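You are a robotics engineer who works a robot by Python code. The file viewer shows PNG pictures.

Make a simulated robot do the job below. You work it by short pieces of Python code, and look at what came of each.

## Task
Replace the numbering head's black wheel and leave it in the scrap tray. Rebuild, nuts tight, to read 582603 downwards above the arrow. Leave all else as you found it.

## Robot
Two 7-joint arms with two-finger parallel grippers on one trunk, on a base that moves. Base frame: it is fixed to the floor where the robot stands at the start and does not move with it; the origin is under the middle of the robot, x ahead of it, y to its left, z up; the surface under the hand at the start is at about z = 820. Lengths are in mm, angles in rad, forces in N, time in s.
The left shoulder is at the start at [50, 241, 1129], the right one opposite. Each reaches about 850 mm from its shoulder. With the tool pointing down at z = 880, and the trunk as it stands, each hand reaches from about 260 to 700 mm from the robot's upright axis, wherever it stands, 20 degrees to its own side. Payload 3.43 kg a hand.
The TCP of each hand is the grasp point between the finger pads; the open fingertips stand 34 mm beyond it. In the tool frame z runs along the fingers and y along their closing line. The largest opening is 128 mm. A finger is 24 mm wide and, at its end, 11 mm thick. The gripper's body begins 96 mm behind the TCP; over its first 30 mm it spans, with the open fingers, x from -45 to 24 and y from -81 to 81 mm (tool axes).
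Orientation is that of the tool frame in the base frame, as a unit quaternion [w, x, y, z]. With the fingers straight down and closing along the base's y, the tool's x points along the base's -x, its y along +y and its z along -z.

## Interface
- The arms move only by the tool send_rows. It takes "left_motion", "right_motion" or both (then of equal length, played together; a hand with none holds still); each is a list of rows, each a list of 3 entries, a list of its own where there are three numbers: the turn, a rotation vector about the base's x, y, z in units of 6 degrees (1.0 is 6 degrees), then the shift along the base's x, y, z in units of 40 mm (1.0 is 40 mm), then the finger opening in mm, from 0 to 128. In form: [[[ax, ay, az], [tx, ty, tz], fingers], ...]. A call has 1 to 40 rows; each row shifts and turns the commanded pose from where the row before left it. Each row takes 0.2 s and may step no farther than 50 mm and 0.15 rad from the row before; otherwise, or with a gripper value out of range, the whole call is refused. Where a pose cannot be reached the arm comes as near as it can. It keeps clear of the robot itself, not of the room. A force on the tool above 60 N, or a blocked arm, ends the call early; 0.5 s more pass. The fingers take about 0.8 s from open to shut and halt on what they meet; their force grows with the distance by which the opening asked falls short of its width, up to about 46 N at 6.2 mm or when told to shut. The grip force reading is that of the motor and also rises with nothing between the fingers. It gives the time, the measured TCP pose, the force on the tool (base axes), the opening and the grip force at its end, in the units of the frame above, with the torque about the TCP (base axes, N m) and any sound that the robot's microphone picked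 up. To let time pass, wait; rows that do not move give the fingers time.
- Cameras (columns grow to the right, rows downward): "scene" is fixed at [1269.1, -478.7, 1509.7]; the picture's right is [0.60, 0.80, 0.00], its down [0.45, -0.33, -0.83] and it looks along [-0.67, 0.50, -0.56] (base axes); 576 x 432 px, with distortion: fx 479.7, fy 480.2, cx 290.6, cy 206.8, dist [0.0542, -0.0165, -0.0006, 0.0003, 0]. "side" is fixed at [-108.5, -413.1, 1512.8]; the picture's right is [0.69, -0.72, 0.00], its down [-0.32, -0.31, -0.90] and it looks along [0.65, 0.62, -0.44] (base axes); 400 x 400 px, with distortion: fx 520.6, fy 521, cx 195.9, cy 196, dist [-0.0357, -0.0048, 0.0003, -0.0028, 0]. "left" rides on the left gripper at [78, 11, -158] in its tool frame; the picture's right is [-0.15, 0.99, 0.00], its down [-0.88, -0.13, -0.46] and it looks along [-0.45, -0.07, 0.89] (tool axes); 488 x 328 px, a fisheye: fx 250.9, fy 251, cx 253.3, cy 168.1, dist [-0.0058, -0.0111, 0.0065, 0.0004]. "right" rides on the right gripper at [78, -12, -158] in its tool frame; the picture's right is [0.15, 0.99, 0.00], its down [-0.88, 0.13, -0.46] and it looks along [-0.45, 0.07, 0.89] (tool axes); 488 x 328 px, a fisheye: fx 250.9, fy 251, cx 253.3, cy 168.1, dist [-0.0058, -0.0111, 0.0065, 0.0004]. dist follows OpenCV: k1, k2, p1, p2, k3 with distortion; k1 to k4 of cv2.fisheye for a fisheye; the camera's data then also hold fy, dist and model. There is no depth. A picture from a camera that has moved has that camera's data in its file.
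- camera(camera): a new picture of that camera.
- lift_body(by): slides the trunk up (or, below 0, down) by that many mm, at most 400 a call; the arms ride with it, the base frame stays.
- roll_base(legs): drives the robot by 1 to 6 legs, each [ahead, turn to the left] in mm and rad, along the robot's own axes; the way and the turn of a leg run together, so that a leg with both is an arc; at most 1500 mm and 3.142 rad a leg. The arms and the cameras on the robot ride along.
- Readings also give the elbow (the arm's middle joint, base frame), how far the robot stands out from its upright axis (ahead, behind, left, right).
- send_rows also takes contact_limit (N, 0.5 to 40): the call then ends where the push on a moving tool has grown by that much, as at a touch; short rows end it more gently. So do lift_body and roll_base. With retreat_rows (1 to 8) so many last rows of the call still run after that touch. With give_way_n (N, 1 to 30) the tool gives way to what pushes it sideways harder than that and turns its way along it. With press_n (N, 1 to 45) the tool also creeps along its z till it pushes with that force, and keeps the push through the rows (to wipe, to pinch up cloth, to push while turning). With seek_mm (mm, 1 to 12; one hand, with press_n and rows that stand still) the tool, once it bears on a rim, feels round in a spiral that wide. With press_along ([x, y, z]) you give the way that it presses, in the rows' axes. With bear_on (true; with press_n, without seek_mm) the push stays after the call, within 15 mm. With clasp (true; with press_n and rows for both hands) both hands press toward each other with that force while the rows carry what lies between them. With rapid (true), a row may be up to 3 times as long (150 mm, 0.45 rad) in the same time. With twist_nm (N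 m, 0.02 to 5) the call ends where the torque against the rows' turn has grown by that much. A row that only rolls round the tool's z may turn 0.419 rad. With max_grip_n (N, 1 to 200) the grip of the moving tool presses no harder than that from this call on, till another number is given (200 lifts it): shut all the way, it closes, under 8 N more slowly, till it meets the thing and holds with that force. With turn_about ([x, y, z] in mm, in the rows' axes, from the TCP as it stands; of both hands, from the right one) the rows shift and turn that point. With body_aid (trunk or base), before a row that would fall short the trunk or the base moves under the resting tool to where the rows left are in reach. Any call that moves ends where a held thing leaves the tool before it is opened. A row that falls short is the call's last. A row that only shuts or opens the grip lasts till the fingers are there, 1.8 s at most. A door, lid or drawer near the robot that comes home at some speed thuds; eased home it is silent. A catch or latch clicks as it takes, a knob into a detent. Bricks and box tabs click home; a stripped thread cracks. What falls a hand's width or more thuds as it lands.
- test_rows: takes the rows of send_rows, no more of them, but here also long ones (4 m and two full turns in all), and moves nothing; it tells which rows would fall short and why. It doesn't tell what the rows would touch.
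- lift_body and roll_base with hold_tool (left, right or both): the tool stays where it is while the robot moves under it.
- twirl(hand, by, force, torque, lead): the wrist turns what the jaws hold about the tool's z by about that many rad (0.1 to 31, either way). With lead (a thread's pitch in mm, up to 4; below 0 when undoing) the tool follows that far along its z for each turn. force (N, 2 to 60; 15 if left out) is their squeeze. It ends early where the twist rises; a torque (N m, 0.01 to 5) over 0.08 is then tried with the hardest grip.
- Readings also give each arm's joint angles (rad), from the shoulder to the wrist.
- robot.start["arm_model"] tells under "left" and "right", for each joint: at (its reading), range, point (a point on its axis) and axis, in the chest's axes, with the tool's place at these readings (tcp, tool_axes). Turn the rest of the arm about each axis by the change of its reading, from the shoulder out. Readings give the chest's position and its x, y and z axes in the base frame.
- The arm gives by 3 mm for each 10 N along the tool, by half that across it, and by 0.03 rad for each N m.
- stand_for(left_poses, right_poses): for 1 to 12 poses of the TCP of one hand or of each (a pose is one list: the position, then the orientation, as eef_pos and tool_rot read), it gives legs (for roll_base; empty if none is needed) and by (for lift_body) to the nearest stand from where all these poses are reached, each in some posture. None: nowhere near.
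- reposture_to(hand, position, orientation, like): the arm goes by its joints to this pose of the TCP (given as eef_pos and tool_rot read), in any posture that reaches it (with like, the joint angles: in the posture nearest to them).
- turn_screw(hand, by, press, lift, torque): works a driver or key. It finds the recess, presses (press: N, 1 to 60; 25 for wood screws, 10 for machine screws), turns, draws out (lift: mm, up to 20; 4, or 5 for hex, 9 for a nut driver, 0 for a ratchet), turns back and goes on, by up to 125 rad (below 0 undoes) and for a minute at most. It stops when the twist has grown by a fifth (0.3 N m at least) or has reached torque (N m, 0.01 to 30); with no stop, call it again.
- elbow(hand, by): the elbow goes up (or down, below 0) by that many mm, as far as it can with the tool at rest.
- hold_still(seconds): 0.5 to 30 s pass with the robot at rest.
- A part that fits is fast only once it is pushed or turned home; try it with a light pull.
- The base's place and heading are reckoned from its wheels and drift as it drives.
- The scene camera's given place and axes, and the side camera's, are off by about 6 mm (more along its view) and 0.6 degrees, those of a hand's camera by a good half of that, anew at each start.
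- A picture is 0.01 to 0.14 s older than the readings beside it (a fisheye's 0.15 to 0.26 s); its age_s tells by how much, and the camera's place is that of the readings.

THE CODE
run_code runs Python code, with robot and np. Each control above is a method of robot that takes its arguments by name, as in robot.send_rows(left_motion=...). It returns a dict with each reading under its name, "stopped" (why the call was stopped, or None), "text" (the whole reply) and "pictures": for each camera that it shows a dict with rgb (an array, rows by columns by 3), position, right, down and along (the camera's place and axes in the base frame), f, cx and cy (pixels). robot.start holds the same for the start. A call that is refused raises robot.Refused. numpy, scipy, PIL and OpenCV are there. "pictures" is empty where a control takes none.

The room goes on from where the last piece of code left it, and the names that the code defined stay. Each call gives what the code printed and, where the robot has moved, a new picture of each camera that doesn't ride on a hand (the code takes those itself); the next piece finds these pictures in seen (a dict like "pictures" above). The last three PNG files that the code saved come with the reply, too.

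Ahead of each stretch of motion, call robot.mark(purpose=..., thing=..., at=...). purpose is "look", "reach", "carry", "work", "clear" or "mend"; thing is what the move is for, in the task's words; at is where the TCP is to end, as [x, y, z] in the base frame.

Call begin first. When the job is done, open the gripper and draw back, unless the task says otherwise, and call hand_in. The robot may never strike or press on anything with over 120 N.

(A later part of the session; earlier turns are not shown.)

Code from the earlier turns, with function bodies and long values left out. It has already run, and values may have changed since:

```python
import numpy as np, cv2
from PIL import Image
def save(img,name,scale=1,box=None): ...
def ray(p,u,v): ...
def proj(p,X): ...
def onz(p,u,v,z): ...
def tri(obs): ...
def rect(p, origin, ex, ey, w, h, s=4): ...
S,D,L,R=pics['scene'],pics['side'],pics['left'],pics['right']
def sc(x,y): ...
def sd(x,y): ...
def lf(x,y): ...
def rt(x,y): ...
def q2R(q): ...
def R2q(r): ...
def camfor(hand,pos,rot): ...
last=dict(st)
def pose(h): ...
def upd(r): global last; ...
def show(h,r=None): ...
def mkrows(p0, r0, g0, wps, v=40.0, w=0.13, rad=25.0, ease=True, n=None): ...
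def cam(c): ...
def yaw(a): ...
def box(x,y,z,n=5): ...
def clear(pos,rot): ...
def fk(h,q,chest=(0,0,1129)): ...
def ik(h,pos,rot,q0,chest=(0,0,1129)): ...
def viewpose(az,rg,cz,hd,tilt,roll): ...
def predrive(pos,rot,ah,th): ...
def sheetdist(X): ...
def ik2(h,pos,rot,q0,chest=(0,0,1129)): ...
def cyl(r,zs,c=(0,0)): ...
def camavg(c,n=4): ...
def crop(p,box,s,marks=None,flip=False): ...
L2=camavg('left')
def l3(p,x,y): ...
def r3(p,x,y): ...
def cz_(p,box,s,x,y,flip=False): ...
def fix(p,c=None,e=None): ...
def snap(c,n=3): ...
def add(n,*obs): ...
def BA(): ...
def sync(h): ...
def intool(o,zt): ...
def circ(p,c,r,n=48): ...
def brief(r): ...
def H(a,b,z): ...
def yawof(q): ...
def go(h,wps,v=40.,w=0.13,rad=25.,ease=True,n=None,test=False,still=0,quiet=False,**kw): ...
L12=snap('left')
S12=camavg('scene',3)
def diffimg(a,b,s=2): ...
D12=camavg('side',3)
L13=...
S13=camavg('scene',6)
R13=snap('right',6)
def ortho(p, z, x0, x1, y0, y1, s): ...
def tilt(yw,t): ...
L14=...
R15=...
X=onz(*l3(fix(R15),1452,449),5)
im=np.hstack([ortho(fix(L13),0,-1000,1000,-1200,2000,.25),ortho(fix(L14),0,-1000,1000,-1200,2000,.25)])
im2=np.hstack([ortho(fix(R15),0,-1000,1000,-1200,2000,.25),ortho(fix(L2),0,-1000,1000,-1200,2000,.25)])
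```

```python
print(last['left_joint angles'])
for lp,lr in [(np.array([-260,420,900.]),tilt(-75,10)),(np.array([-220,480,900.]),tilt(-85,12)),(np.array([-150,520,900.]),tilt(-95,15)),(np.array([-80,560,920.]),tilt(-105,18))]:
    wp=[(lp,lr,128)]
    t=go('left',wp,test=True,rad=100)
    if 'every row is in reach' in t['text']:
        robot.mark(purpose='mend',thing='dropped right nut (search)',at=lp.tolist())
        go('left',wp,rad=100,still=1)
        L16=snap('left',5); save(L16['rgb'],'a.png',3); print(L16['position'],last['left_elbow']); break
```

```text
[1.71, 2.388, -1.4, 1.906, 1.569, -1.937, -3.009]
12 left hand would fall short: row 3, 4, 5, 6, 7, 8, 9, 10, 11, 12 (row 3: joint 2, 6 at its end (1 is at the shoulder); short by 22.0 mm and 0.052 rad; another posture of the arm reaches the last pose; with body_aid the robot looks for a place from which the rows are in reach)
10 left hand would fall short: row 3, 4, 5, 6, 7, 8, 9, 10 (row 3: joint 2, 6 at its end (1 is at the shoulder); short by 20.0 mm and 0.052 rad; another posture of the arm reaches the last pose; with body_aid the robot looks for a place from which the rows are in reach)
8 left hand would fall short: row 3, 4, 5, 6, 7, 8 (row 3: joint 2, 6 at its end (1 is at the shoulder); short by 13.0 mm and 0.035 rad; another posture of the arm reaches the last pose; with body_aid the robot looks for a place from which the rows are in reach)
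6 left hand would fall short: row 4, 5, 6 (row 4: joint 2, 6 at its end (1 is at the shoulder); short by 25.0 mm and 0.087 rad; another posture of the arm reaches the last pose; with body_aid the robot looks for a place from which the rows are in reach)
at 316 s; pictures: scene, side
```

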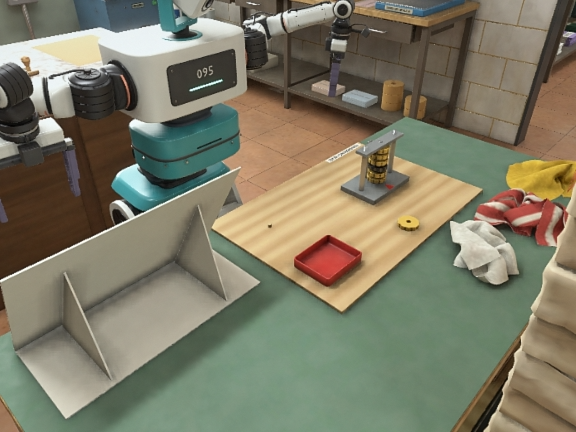

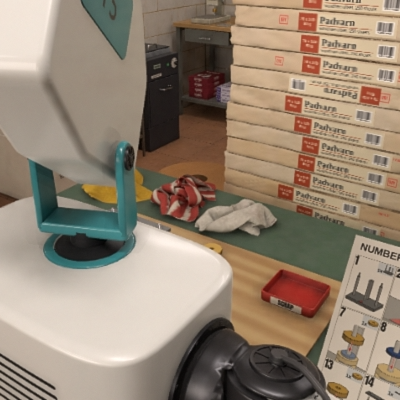

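```python
done=False
for lp,lr in [(np.array([-100,500,520.]),tilt(-105,35)),(np.array([-60,520,560.]),tilt(-110,35)),(np.array([0,560,600.]),tilt(-115,35)),(np.array([40,600,640.]),tilt(-120,30))]:
  for mid in [[([40,620,700],tilt(-120,8),128)],[]]:
    wp=mid+[(lp,lr,128)]
    t=go('left',wp,test=True,rad=100)
    if 'every row is in reach' in t['text']:
        robot.mark(purpose='mend',thing='dropped right nut (search)',at=lp.tolist())
        go('left',wp,rad=100,still=1)
        L16=snap('left',5); save(np.ascontiguousarray(L16['rgb'][::-1,::-1]),'a.png',3); print(L16['position'],last['left_elbow'],last['left_joint angles']); done=True; break
  if done: break
```

```text
15 left hand would fall short: row 12, 13, 14, 15 (row 12: joint 3, 7 at its end (1 is at the shoulder); short by 10.0 mm and 0.017 rad; another posture of the arm reaches the last pose; with body_aid the robot looks for a place from which the rows are in reach)
14 left hand would fall short: row 11, 12, 13 (row 11: joint 3, 7 at its end (1 is at the shoulder); short by 27.0 mm and 0.035 rad; another posture of the arm reaches the last pose; with body_aid the robot looks for a place from which the rows are in reach)
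13 left hand would fall short: row 12, 13 (row 12: joint 3, 7 at its end (1 is at the shoulder); short by 29.0 mm and 0.07 rad; another posture of the arm reaches the last pose; with body_aid the robot looks for a place from which the rows are in reach)
13 left hand would fall short: row 12, 13 (row 12: joint 3, 7 at its end (1 is at the shoulder); short by 30.0 mm and 0.052 rad; another posture of the arm reaches the last pose; with body_aid the robot looks for a place from which the rows are in reach)
12 left hand would fall short: row 12 (row 12: joint 3, 7 at its end (1 is at the shoulder); short by 14.0 mm and 0.052 rad; another posture of the arm reaches the last pose; with body_aid the robot looks for a place from which the rows are in reach)
11 left hand would fall short: row 11 (row 11: joint 3, 7 at its end (1 is at the shoulder); short by 18.0 mm and 0.035 rad; another posture of the arm reaches the last pose; with body_aid the robot looks for a place from which the rows are in reach)
11 every row is in reach
left t 318.6 pos [ 39.1 598.7 639. ] rot [ -31.37  -17.57 -116.42] F [-0.1, 1.3, 0.7] T [0.04, 0.0, 0.0] w 127.8 gf 0.0 stop None
   meas-cmd [-0.9 -1.3 -1. ]
[123.7 722.7 737.6] [-51.2, 477.2, 974.7] [2.393, 2.264, -2.562, 1.187, 1.257, -1.656, -3.005]
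at 319 s; pictures: scene, side, a.png
```

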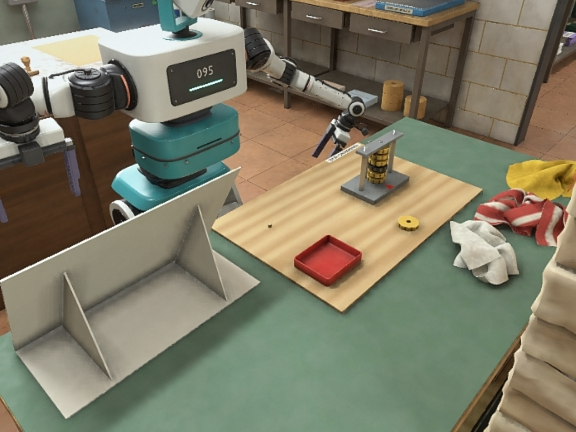

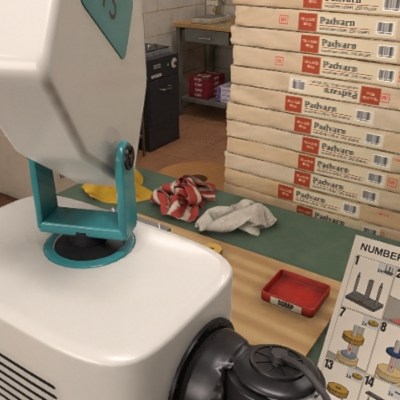

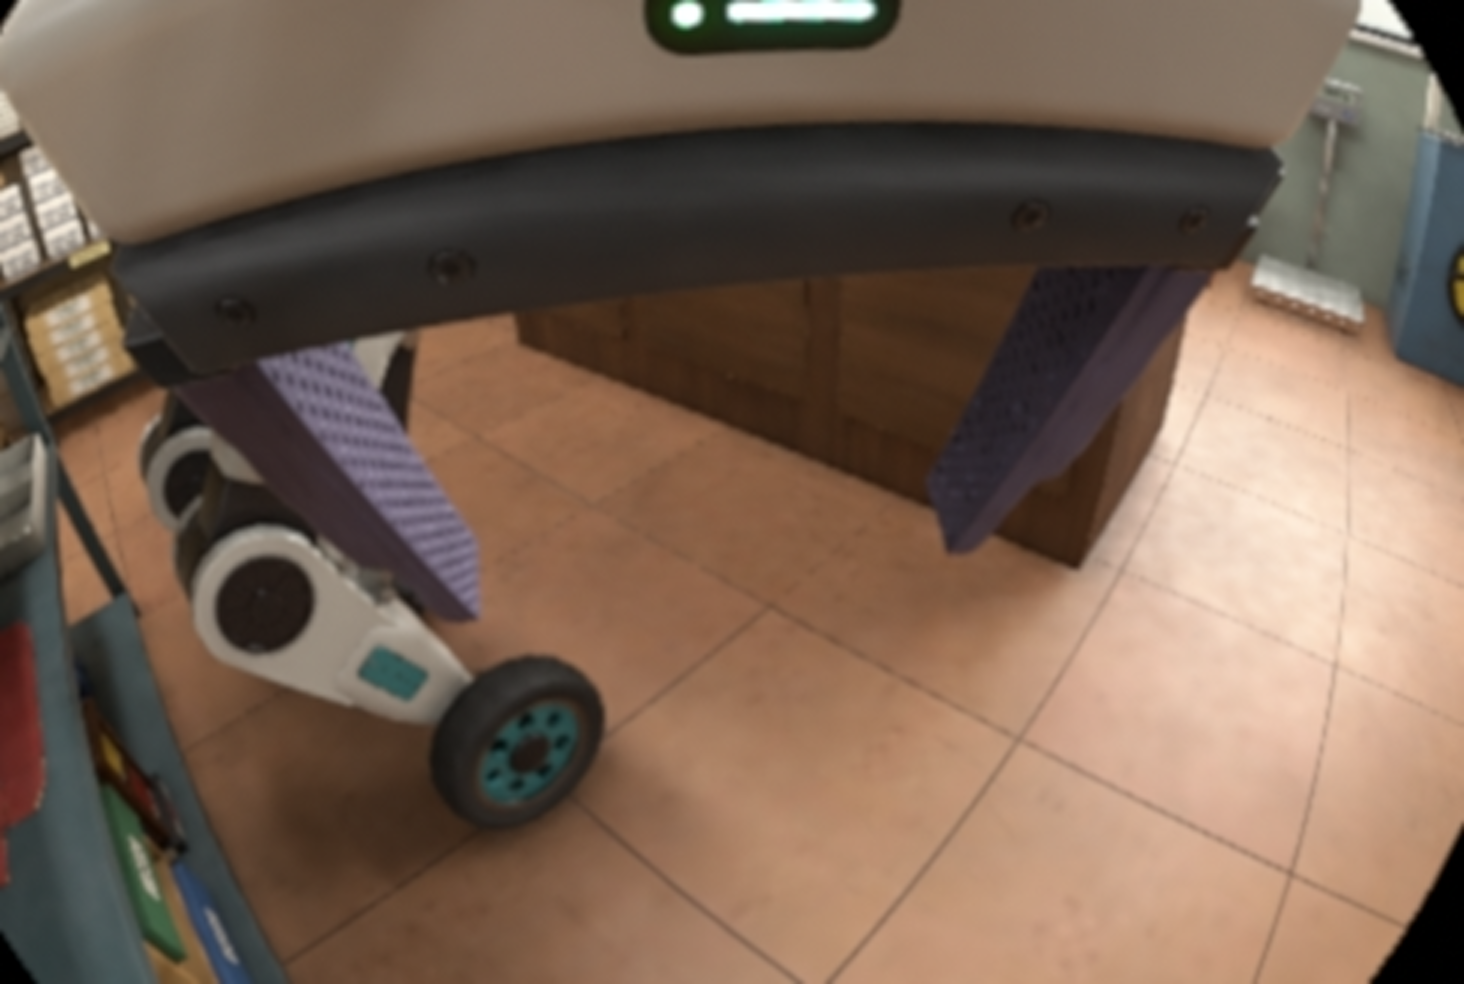

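```python
import os
print(os.getcwd(),sorted(os.listdir('.'))[:200])
g=(255*(L16['rgb']/255.)**.7).astype(np.uint8)
save(np.ascontiguousarray(g[:220,330:][::-1,::-1]),'a.png',5)
save(L12['rgb'],'b.png',7,(90,30,290,210))
```

```text
/workdir/runs/start0 ['.link', '.mark', '.new', '.shown', 'a.png', 'b.png', 'c.png', 'now.json', 'pics', 'printed.txt']
at 319 s; pictures: a.png, b.png
```

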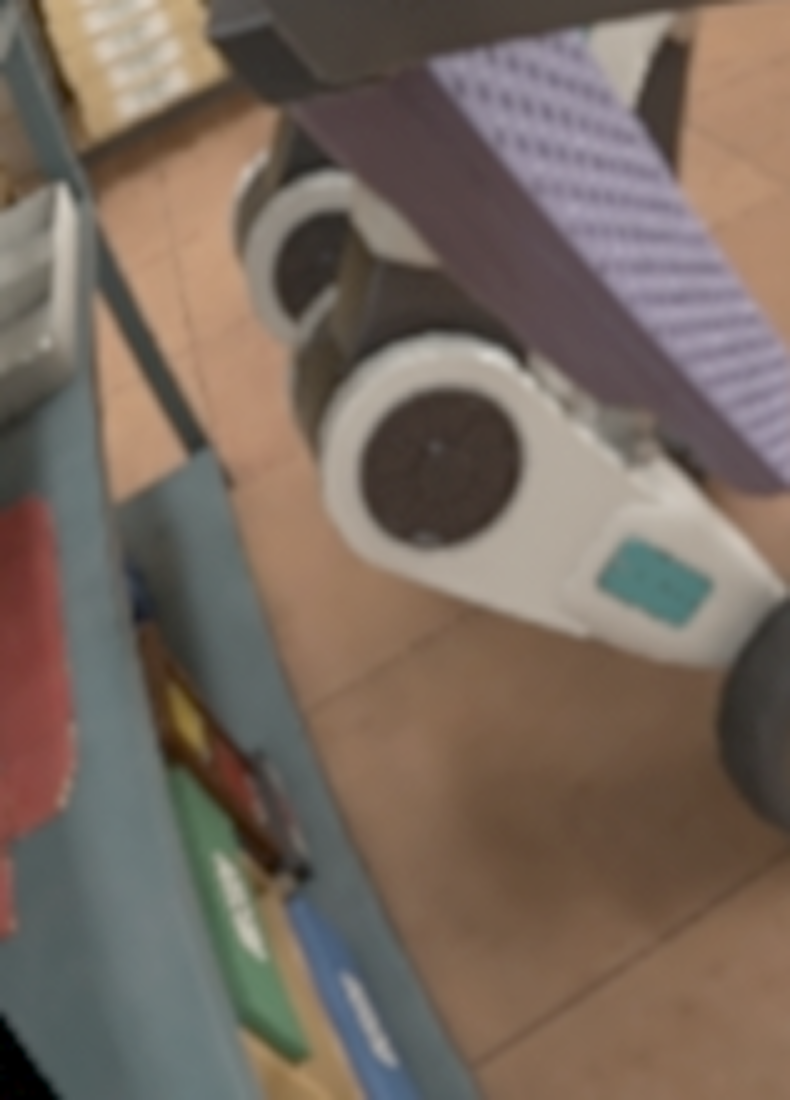

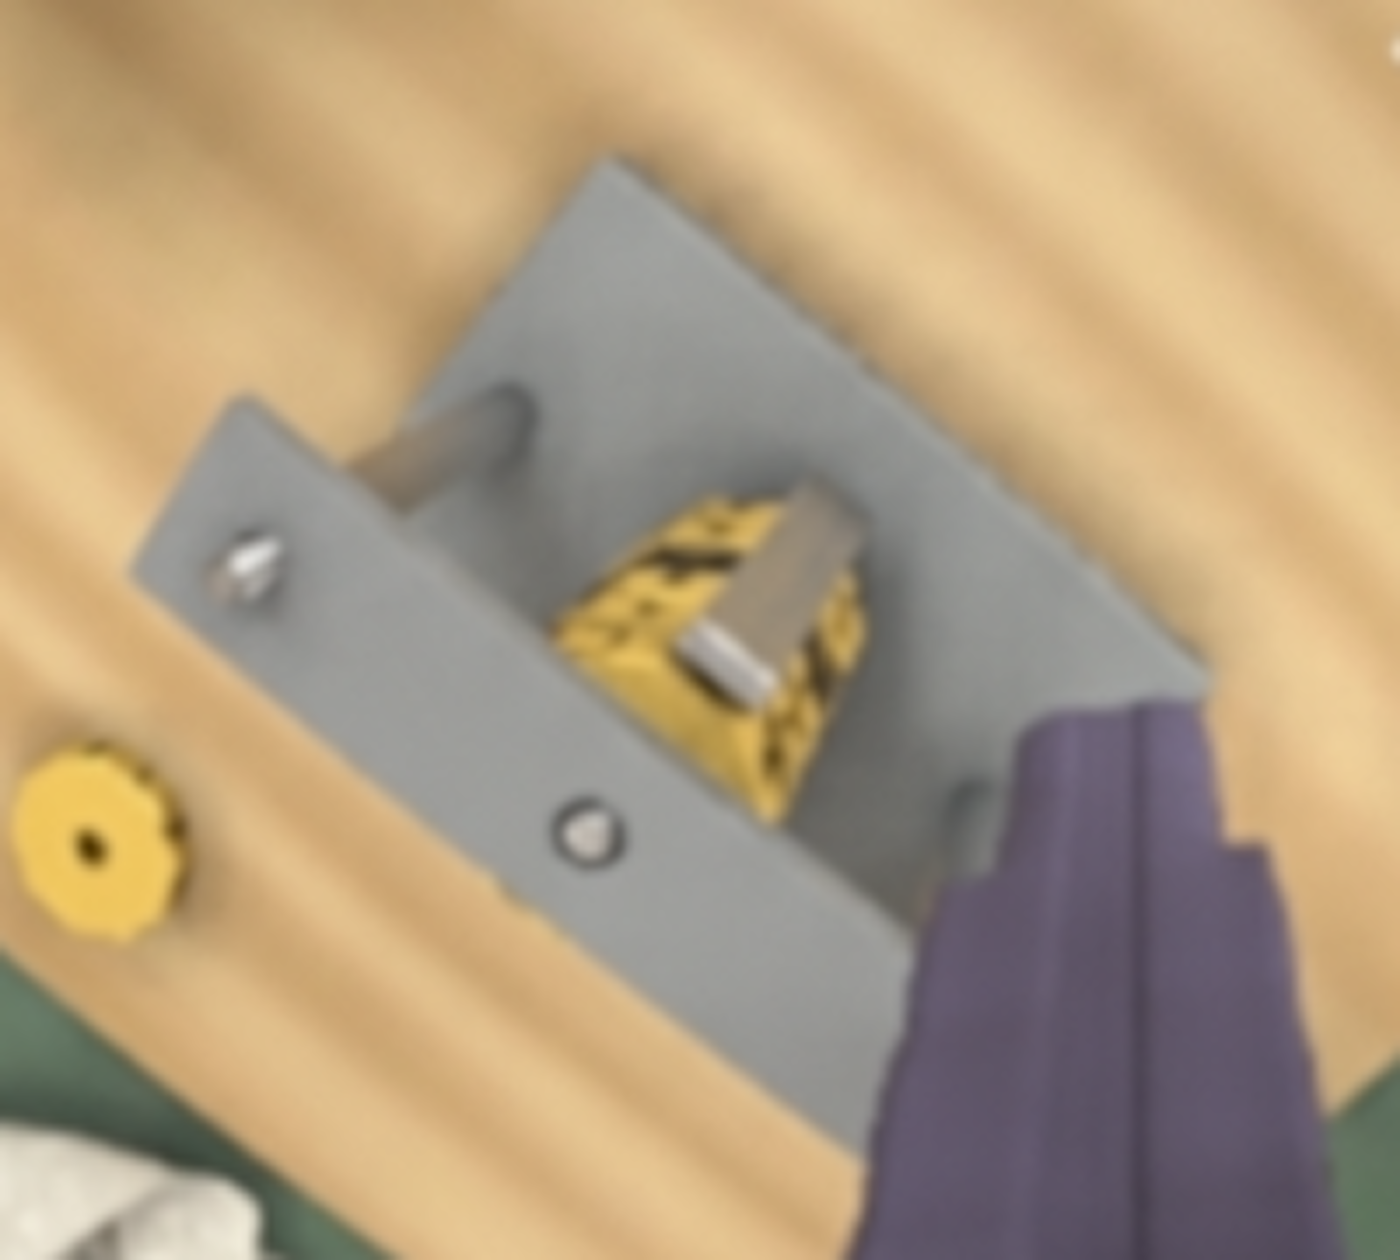

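```python
fs=sorted(os.listdir('pics'),key=lambda f:os.path.getmtime('pics/'+f)); print(len(fs)); print(fs[-90:])
```

```text
356
['081_scene.json', '035_left.json', '052_right.json', '150_side.json', '036_right.json', '089_scene.json', '041_left.png', '033_side.json', '087_right.png', '038_left.json', '165_side.json', '071_right.json', '124_right.json', '207_left.json', '043_right.png', '029_scene.json', '095_left.json', '145_left.json', '211_left.png', '126_side.json', '073_scene.png', '075_left.json', '138_scene.png', '198_scene.png', '104_left.json', '132_left.png', '166_side.json', '033_scene.json', '010_scene.json', '002_scene.json', '159_right.json', '064_scene.png', '137_scene.png', '093_left.png', '177_side.png', '117_right.png', '181_right.png', '155_scene.png', '000_side.json', '051_right.png', '106_right.png', '038_left.png', '159_right.png', '088_right.json', '055_scene.json', '070_right.png', '050_left.json', '099_scene.json', '163_side.json', '099_side.png', '081_side.json', '189_scene.json', '059_left.json', '096_right.json', '116_right.json', '120_left.png', '164_side.png', '054_right.json', '098_right.json', '162_right.json', '160_right.json', '209_left.json', '146_left.json', '067_left.json', '139_side.png', '079_right.json', '149_left.json', '126_scene.png', '208_left.png', '212_side.png', '089_side.json', '136_scene.png', '107_right.json', '072_right.png', '156_scene.json', '133_right.png', '013_side.png', '185_scene.png', '001_scene.json', '094_left.json', '060_left.png', '134_right.png', '000_right.json', '000_side.png', '164_side.json', '077_left.json', '141_side.json', '120_left.json', '045_right.png', '084_left.png']
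at 319 s; pictures: none, as the robot has not moved
```

```python
fs=sorted(f for f in os.listdir('pics') if f.endswith('.png')); print([f for f in fs if 115<=int(f[:3])<=170])
ld=lambda f:np.array(Image.open('pics/'+f).convert('RGB'))
im=np.vstack([np.hstack([cv2.resize(ld('126_scene.png'),None,fx=1.5,fy=1.5),np.dstack([diffimg(ld('126_scene.png'),S12['rgb'],1.5)]*3)])])
Image.fromarray(im).save('a.png')
ls=[f for f in fs if 126<int(f[:3])<136 and 'left' in f]; rs=[f for f in fs if 126<int(f[:3])<136 and 'right' in f]
Image.fromarray(np.vstack([np.hstack([diffimg(ld(ls[0]),ld(ls[-1]),1.6),diffimg(ld(ls[1]),ld(ls[-1]),1.6)]),np.hstack([diffimg(ld(rs[0]),ld(rs[-1]),1.6),diffimg(ld(rs[1]),ld(rs[-1]),1.6)])])).save('b.png')
Image.fromarray(np.hstack([cv2.resize(ld('126_side.png'),None,fx=2,fy=2),np.dstack([diffimg(ld('126_side.png'),D12['rgb'],2)]*3)])).save('c.png')
```

```text
['115_right.png', '116_right.png', '117_right.png', '118_scene.png', '118_side.png', '120_left.png', '121_left.png', '122_left.png', '123_right.png', '124_right.png', '125_right.png', '126_scene.png', '126_side.png', '129_scene.png', '129_side.png', '130_left.png', '131_left.png', '132_left.png', '133_right.png', '134_right.png', '135_right.png', '136_scene.png', '137_scene.png', '138_scene.png', '139_side.png', '140_side.png', '141_side.png', '142_scene.png', '145_left.png', '146_left.png', '147_left.png', '148_left.png', '149_left.png', '150_scene.png', '150_side.png', '151_scene.png', '152_scene.png', '153_scene.png', '154_scene.png', '155_scene.png', '156_scene.png', '157_right.png', '158_right.png', '159_right.png', '160_right.png', '161_right.png', '162_right.png', '163_side.png', '164_side.png', '165_side.png', '166_side.png', '167_side.png', '168_side.png']
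at 319 s; pictures: a.png, b.png, c.png
```

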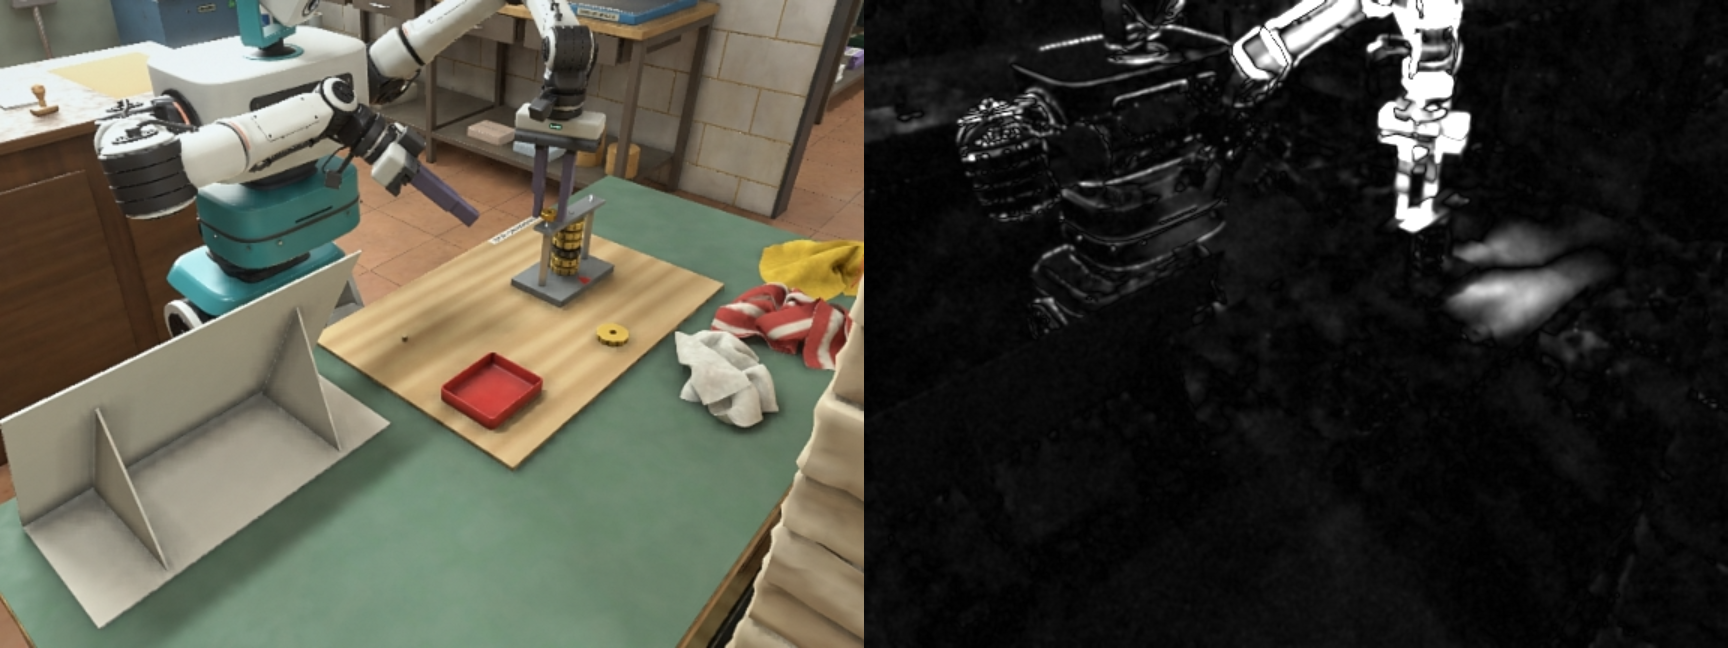

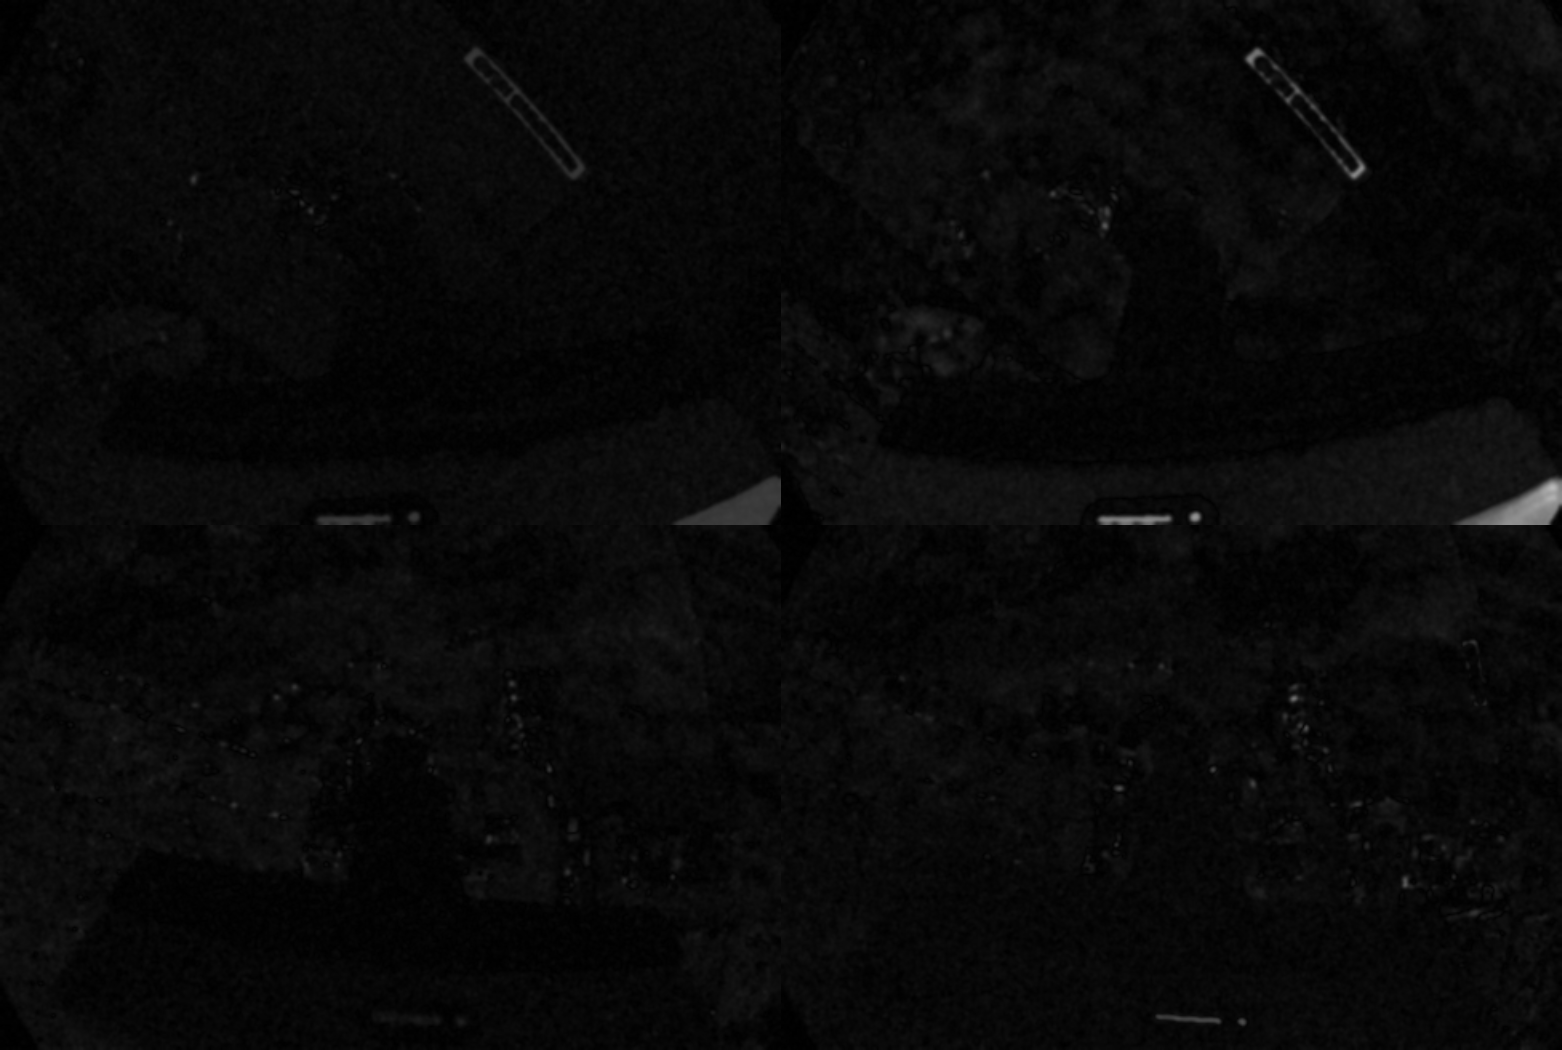

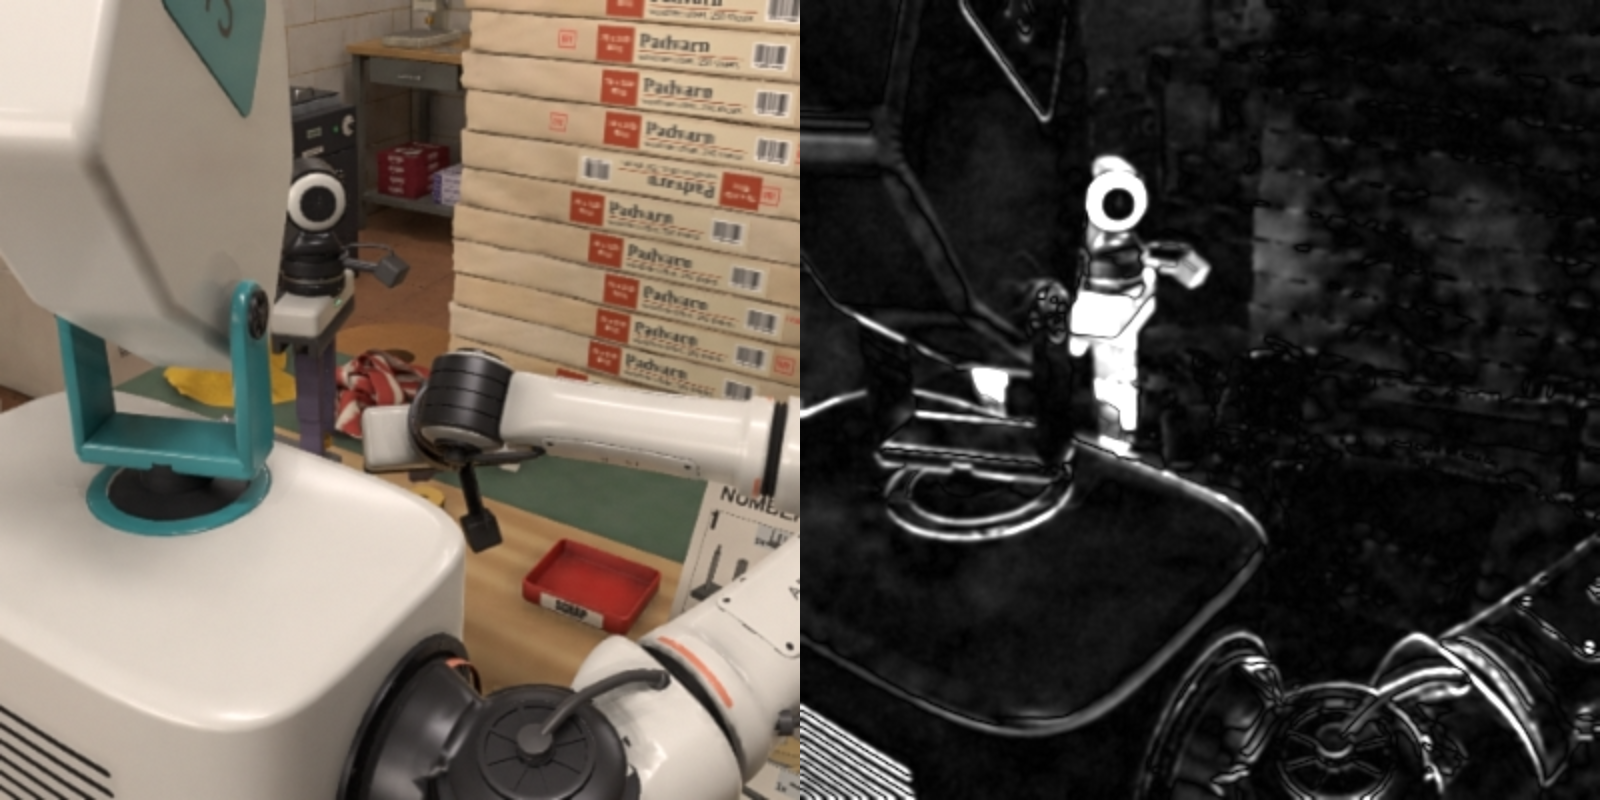

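```python
Image.fromarray(diffimg(ld('129_scene.png'),S12['rgb'],2.5)).save('a.png')
save(ld('129_scene.png'),'b.png',4,(190,80,576,330))
Image.fromarray(np.hstack([cv2.resize(ld('129_side.png'),None,fx=2,fy=2),np.dstack([diffimg(ld('129_side.png'),D12['rgb'],2)]*3)])).save('c.png')
```

```text
at 319 s; pictures: a.png, b.png, c.png
```

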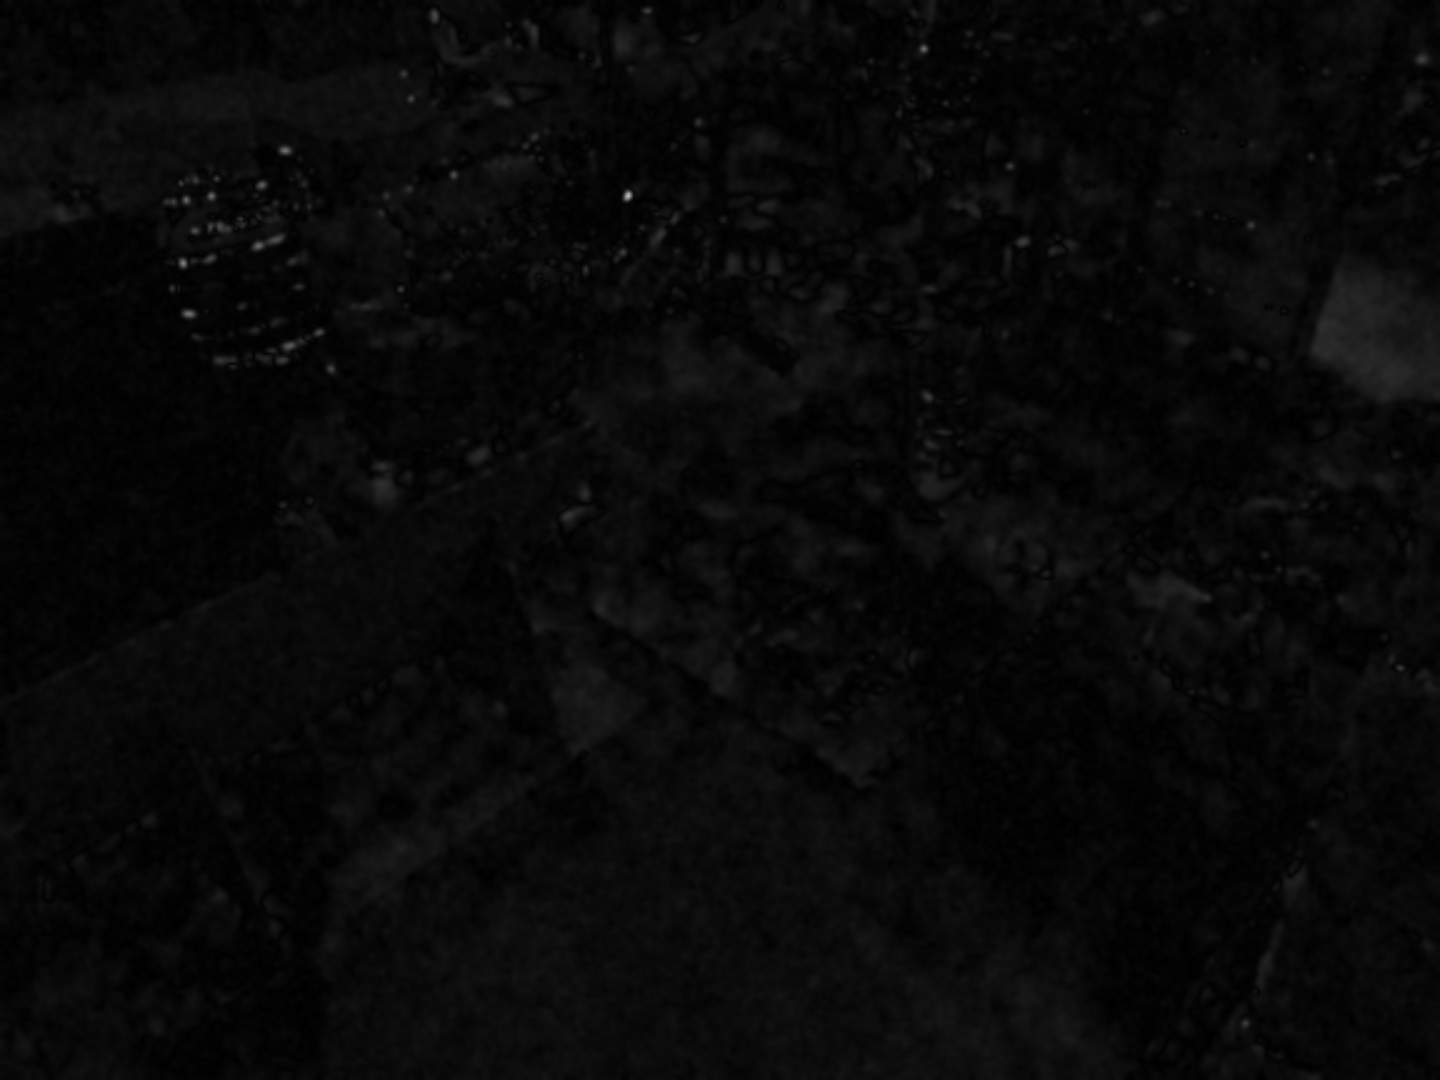

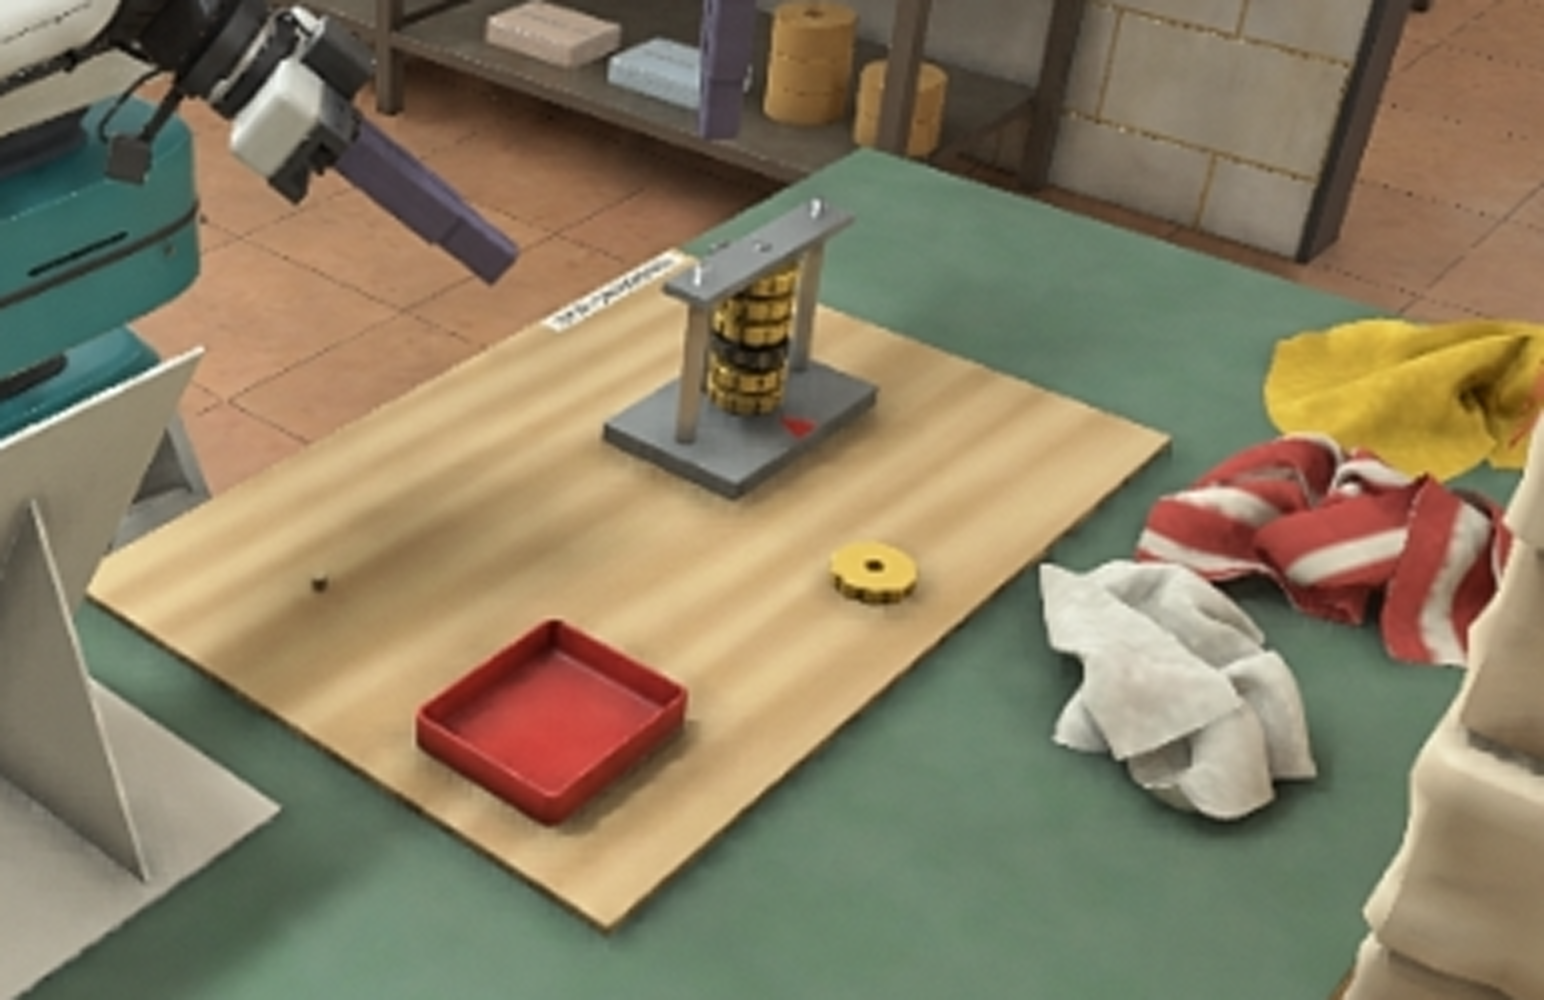

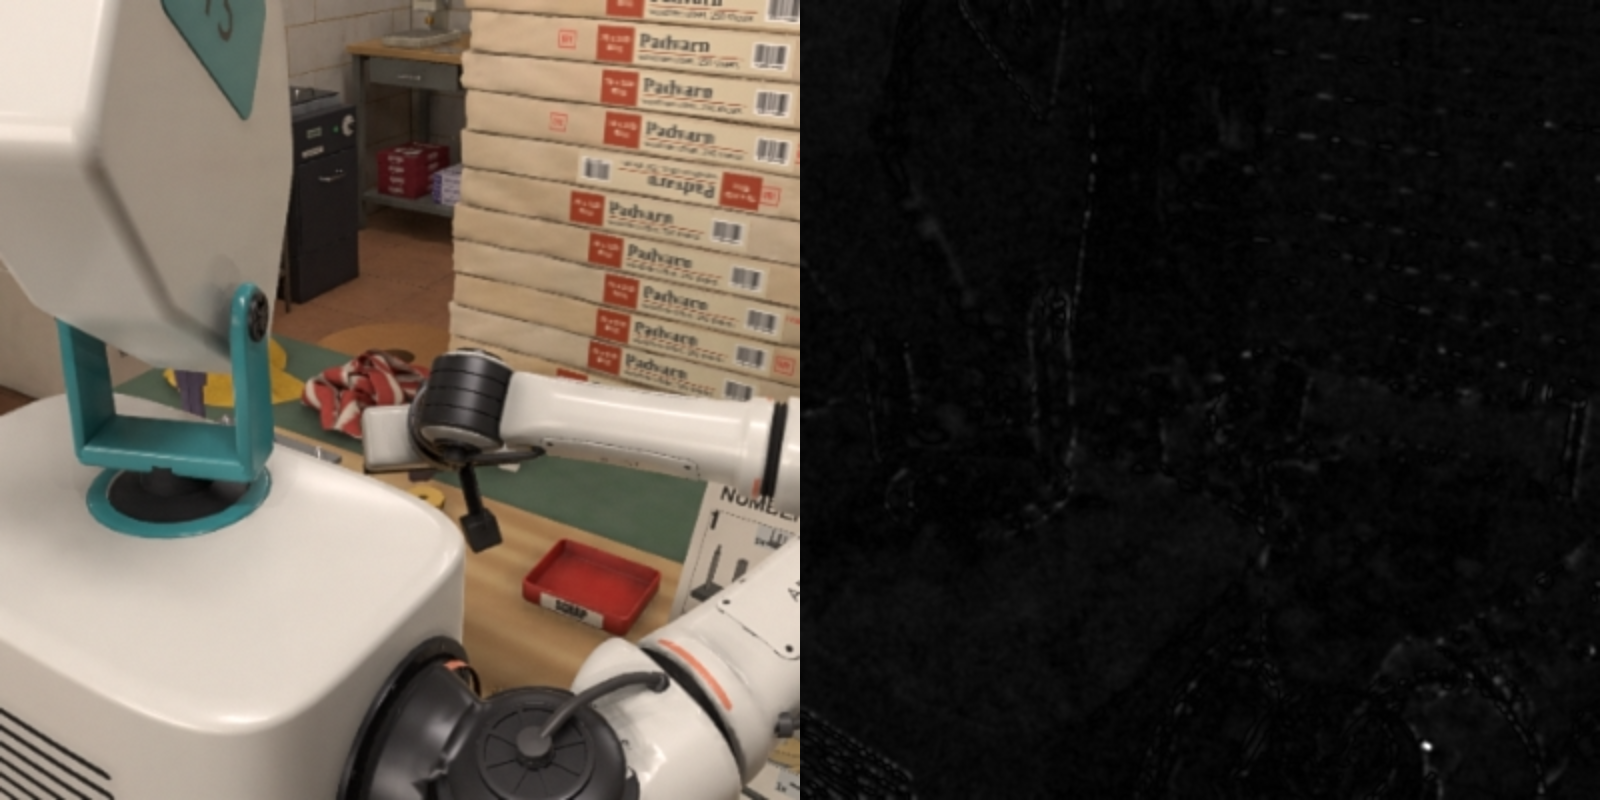

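```python
done=False
for lp,lr in [(np.array([0,480,420.]),tilt(-45,45)),(np.array([40,500,450.]),tilt(-45,45)),(np.array([60,540,500.]),tilt(-45,42)),(np.array([80,560,560.]),tilt(-45,40))]:
  for mid in [[],[([60,600,600],tilt(-70,25),128)]]:
    wp=mid+[(lp,lr,128)]
    t=go('left',wp,test=True,rad=100)
    if 'every row is in reach' in t['text']:
        robot.mark(purpose='mend',thing='dropped right nut (search)',at=lp.tolist())
        go('left',wp,rad=100,still=1)
        L17=snap('left',5); save(np.ascontiguousarray(L17['rgb'][::-1,::-1]),'a.png',3); print(L17['position'],last['left_elbow'],last['left_joint angles']); done=True; break
  if done: break
```

```text
12 left hand would fall short: row 7, 8, 9, 10, 11, 12 (row 7: joint 3, 7 at its end (1 is at the shoulder); short by 25.0 mm and 0.122 rad; the last pose is in reach with the trunk moved by -150.0 mm; with body_aid the robot looks for a place from which the rows are in reach)
14 left hand would fall short: row 11, 12, 13, 14 (row 11: joint 4 at its end (1 is at the shoulder); short by 6.0 mm and 0.017 rad; the last pose is in reach with the trunk moved by -150.0 mm; with body_aid the robot looks for a place from which the rows are in reach)
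12 left hand would fall short: row 8, 9, 10, 11, 12 (row 8: joint 3, 7 at its end (1 is at the shoulder); short by 15.0 mm and 0.087 rad; the last pose is in reach with the trunk moved by -150.0 mm; with body_aid the robot looks for a place from which the rows are in reach)
13 left hand would fall short: row 11, 12, 13 (row 11: the arm is stretched; short by 10.0 mm and 0.035 rad; the last pose is in reach with the trunk moved by -150.0 mm; with body_aid the robot looks for a place from which the rows are in reach)
12 left hand would fall short: row 10, 11 (row 10: joint 1 at its end (1 is at the shoulder); short by 8.0 mm and 0.07 rad; the last pose is in reach with the trunk moved by -100.0 mm; with body_aid the robot looks for a place from which the rows are in reach)
13 left hand would fall short: row 13 (row 13: the arm is stretched; short by 11.0 mm and 0.052 rad; the last pose is in reach with the trunk moved by -100.0 mm; with body_aid the robot looks for a place from which the rows are in reach)
12 every row is in reach
left t 321.4 pos [ 81.8 560.9 559.6] rot [-16.06 -37.87 -42.79] F [0.8, 0.3, 0.0] T [-0.03, 0.02, -0.01] w 127.8 gf 0.0 stop None
   meas-cmd [ 1.8  0.9 -0.4]
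[-26.3 684.8 630.7] [-37.7, 418.2, 906.3] [2.606, 2.545, -2.334, 0.752, 1.497, -1.515, -2.402]
at 321 s; pictures: scene, side, a.png
```

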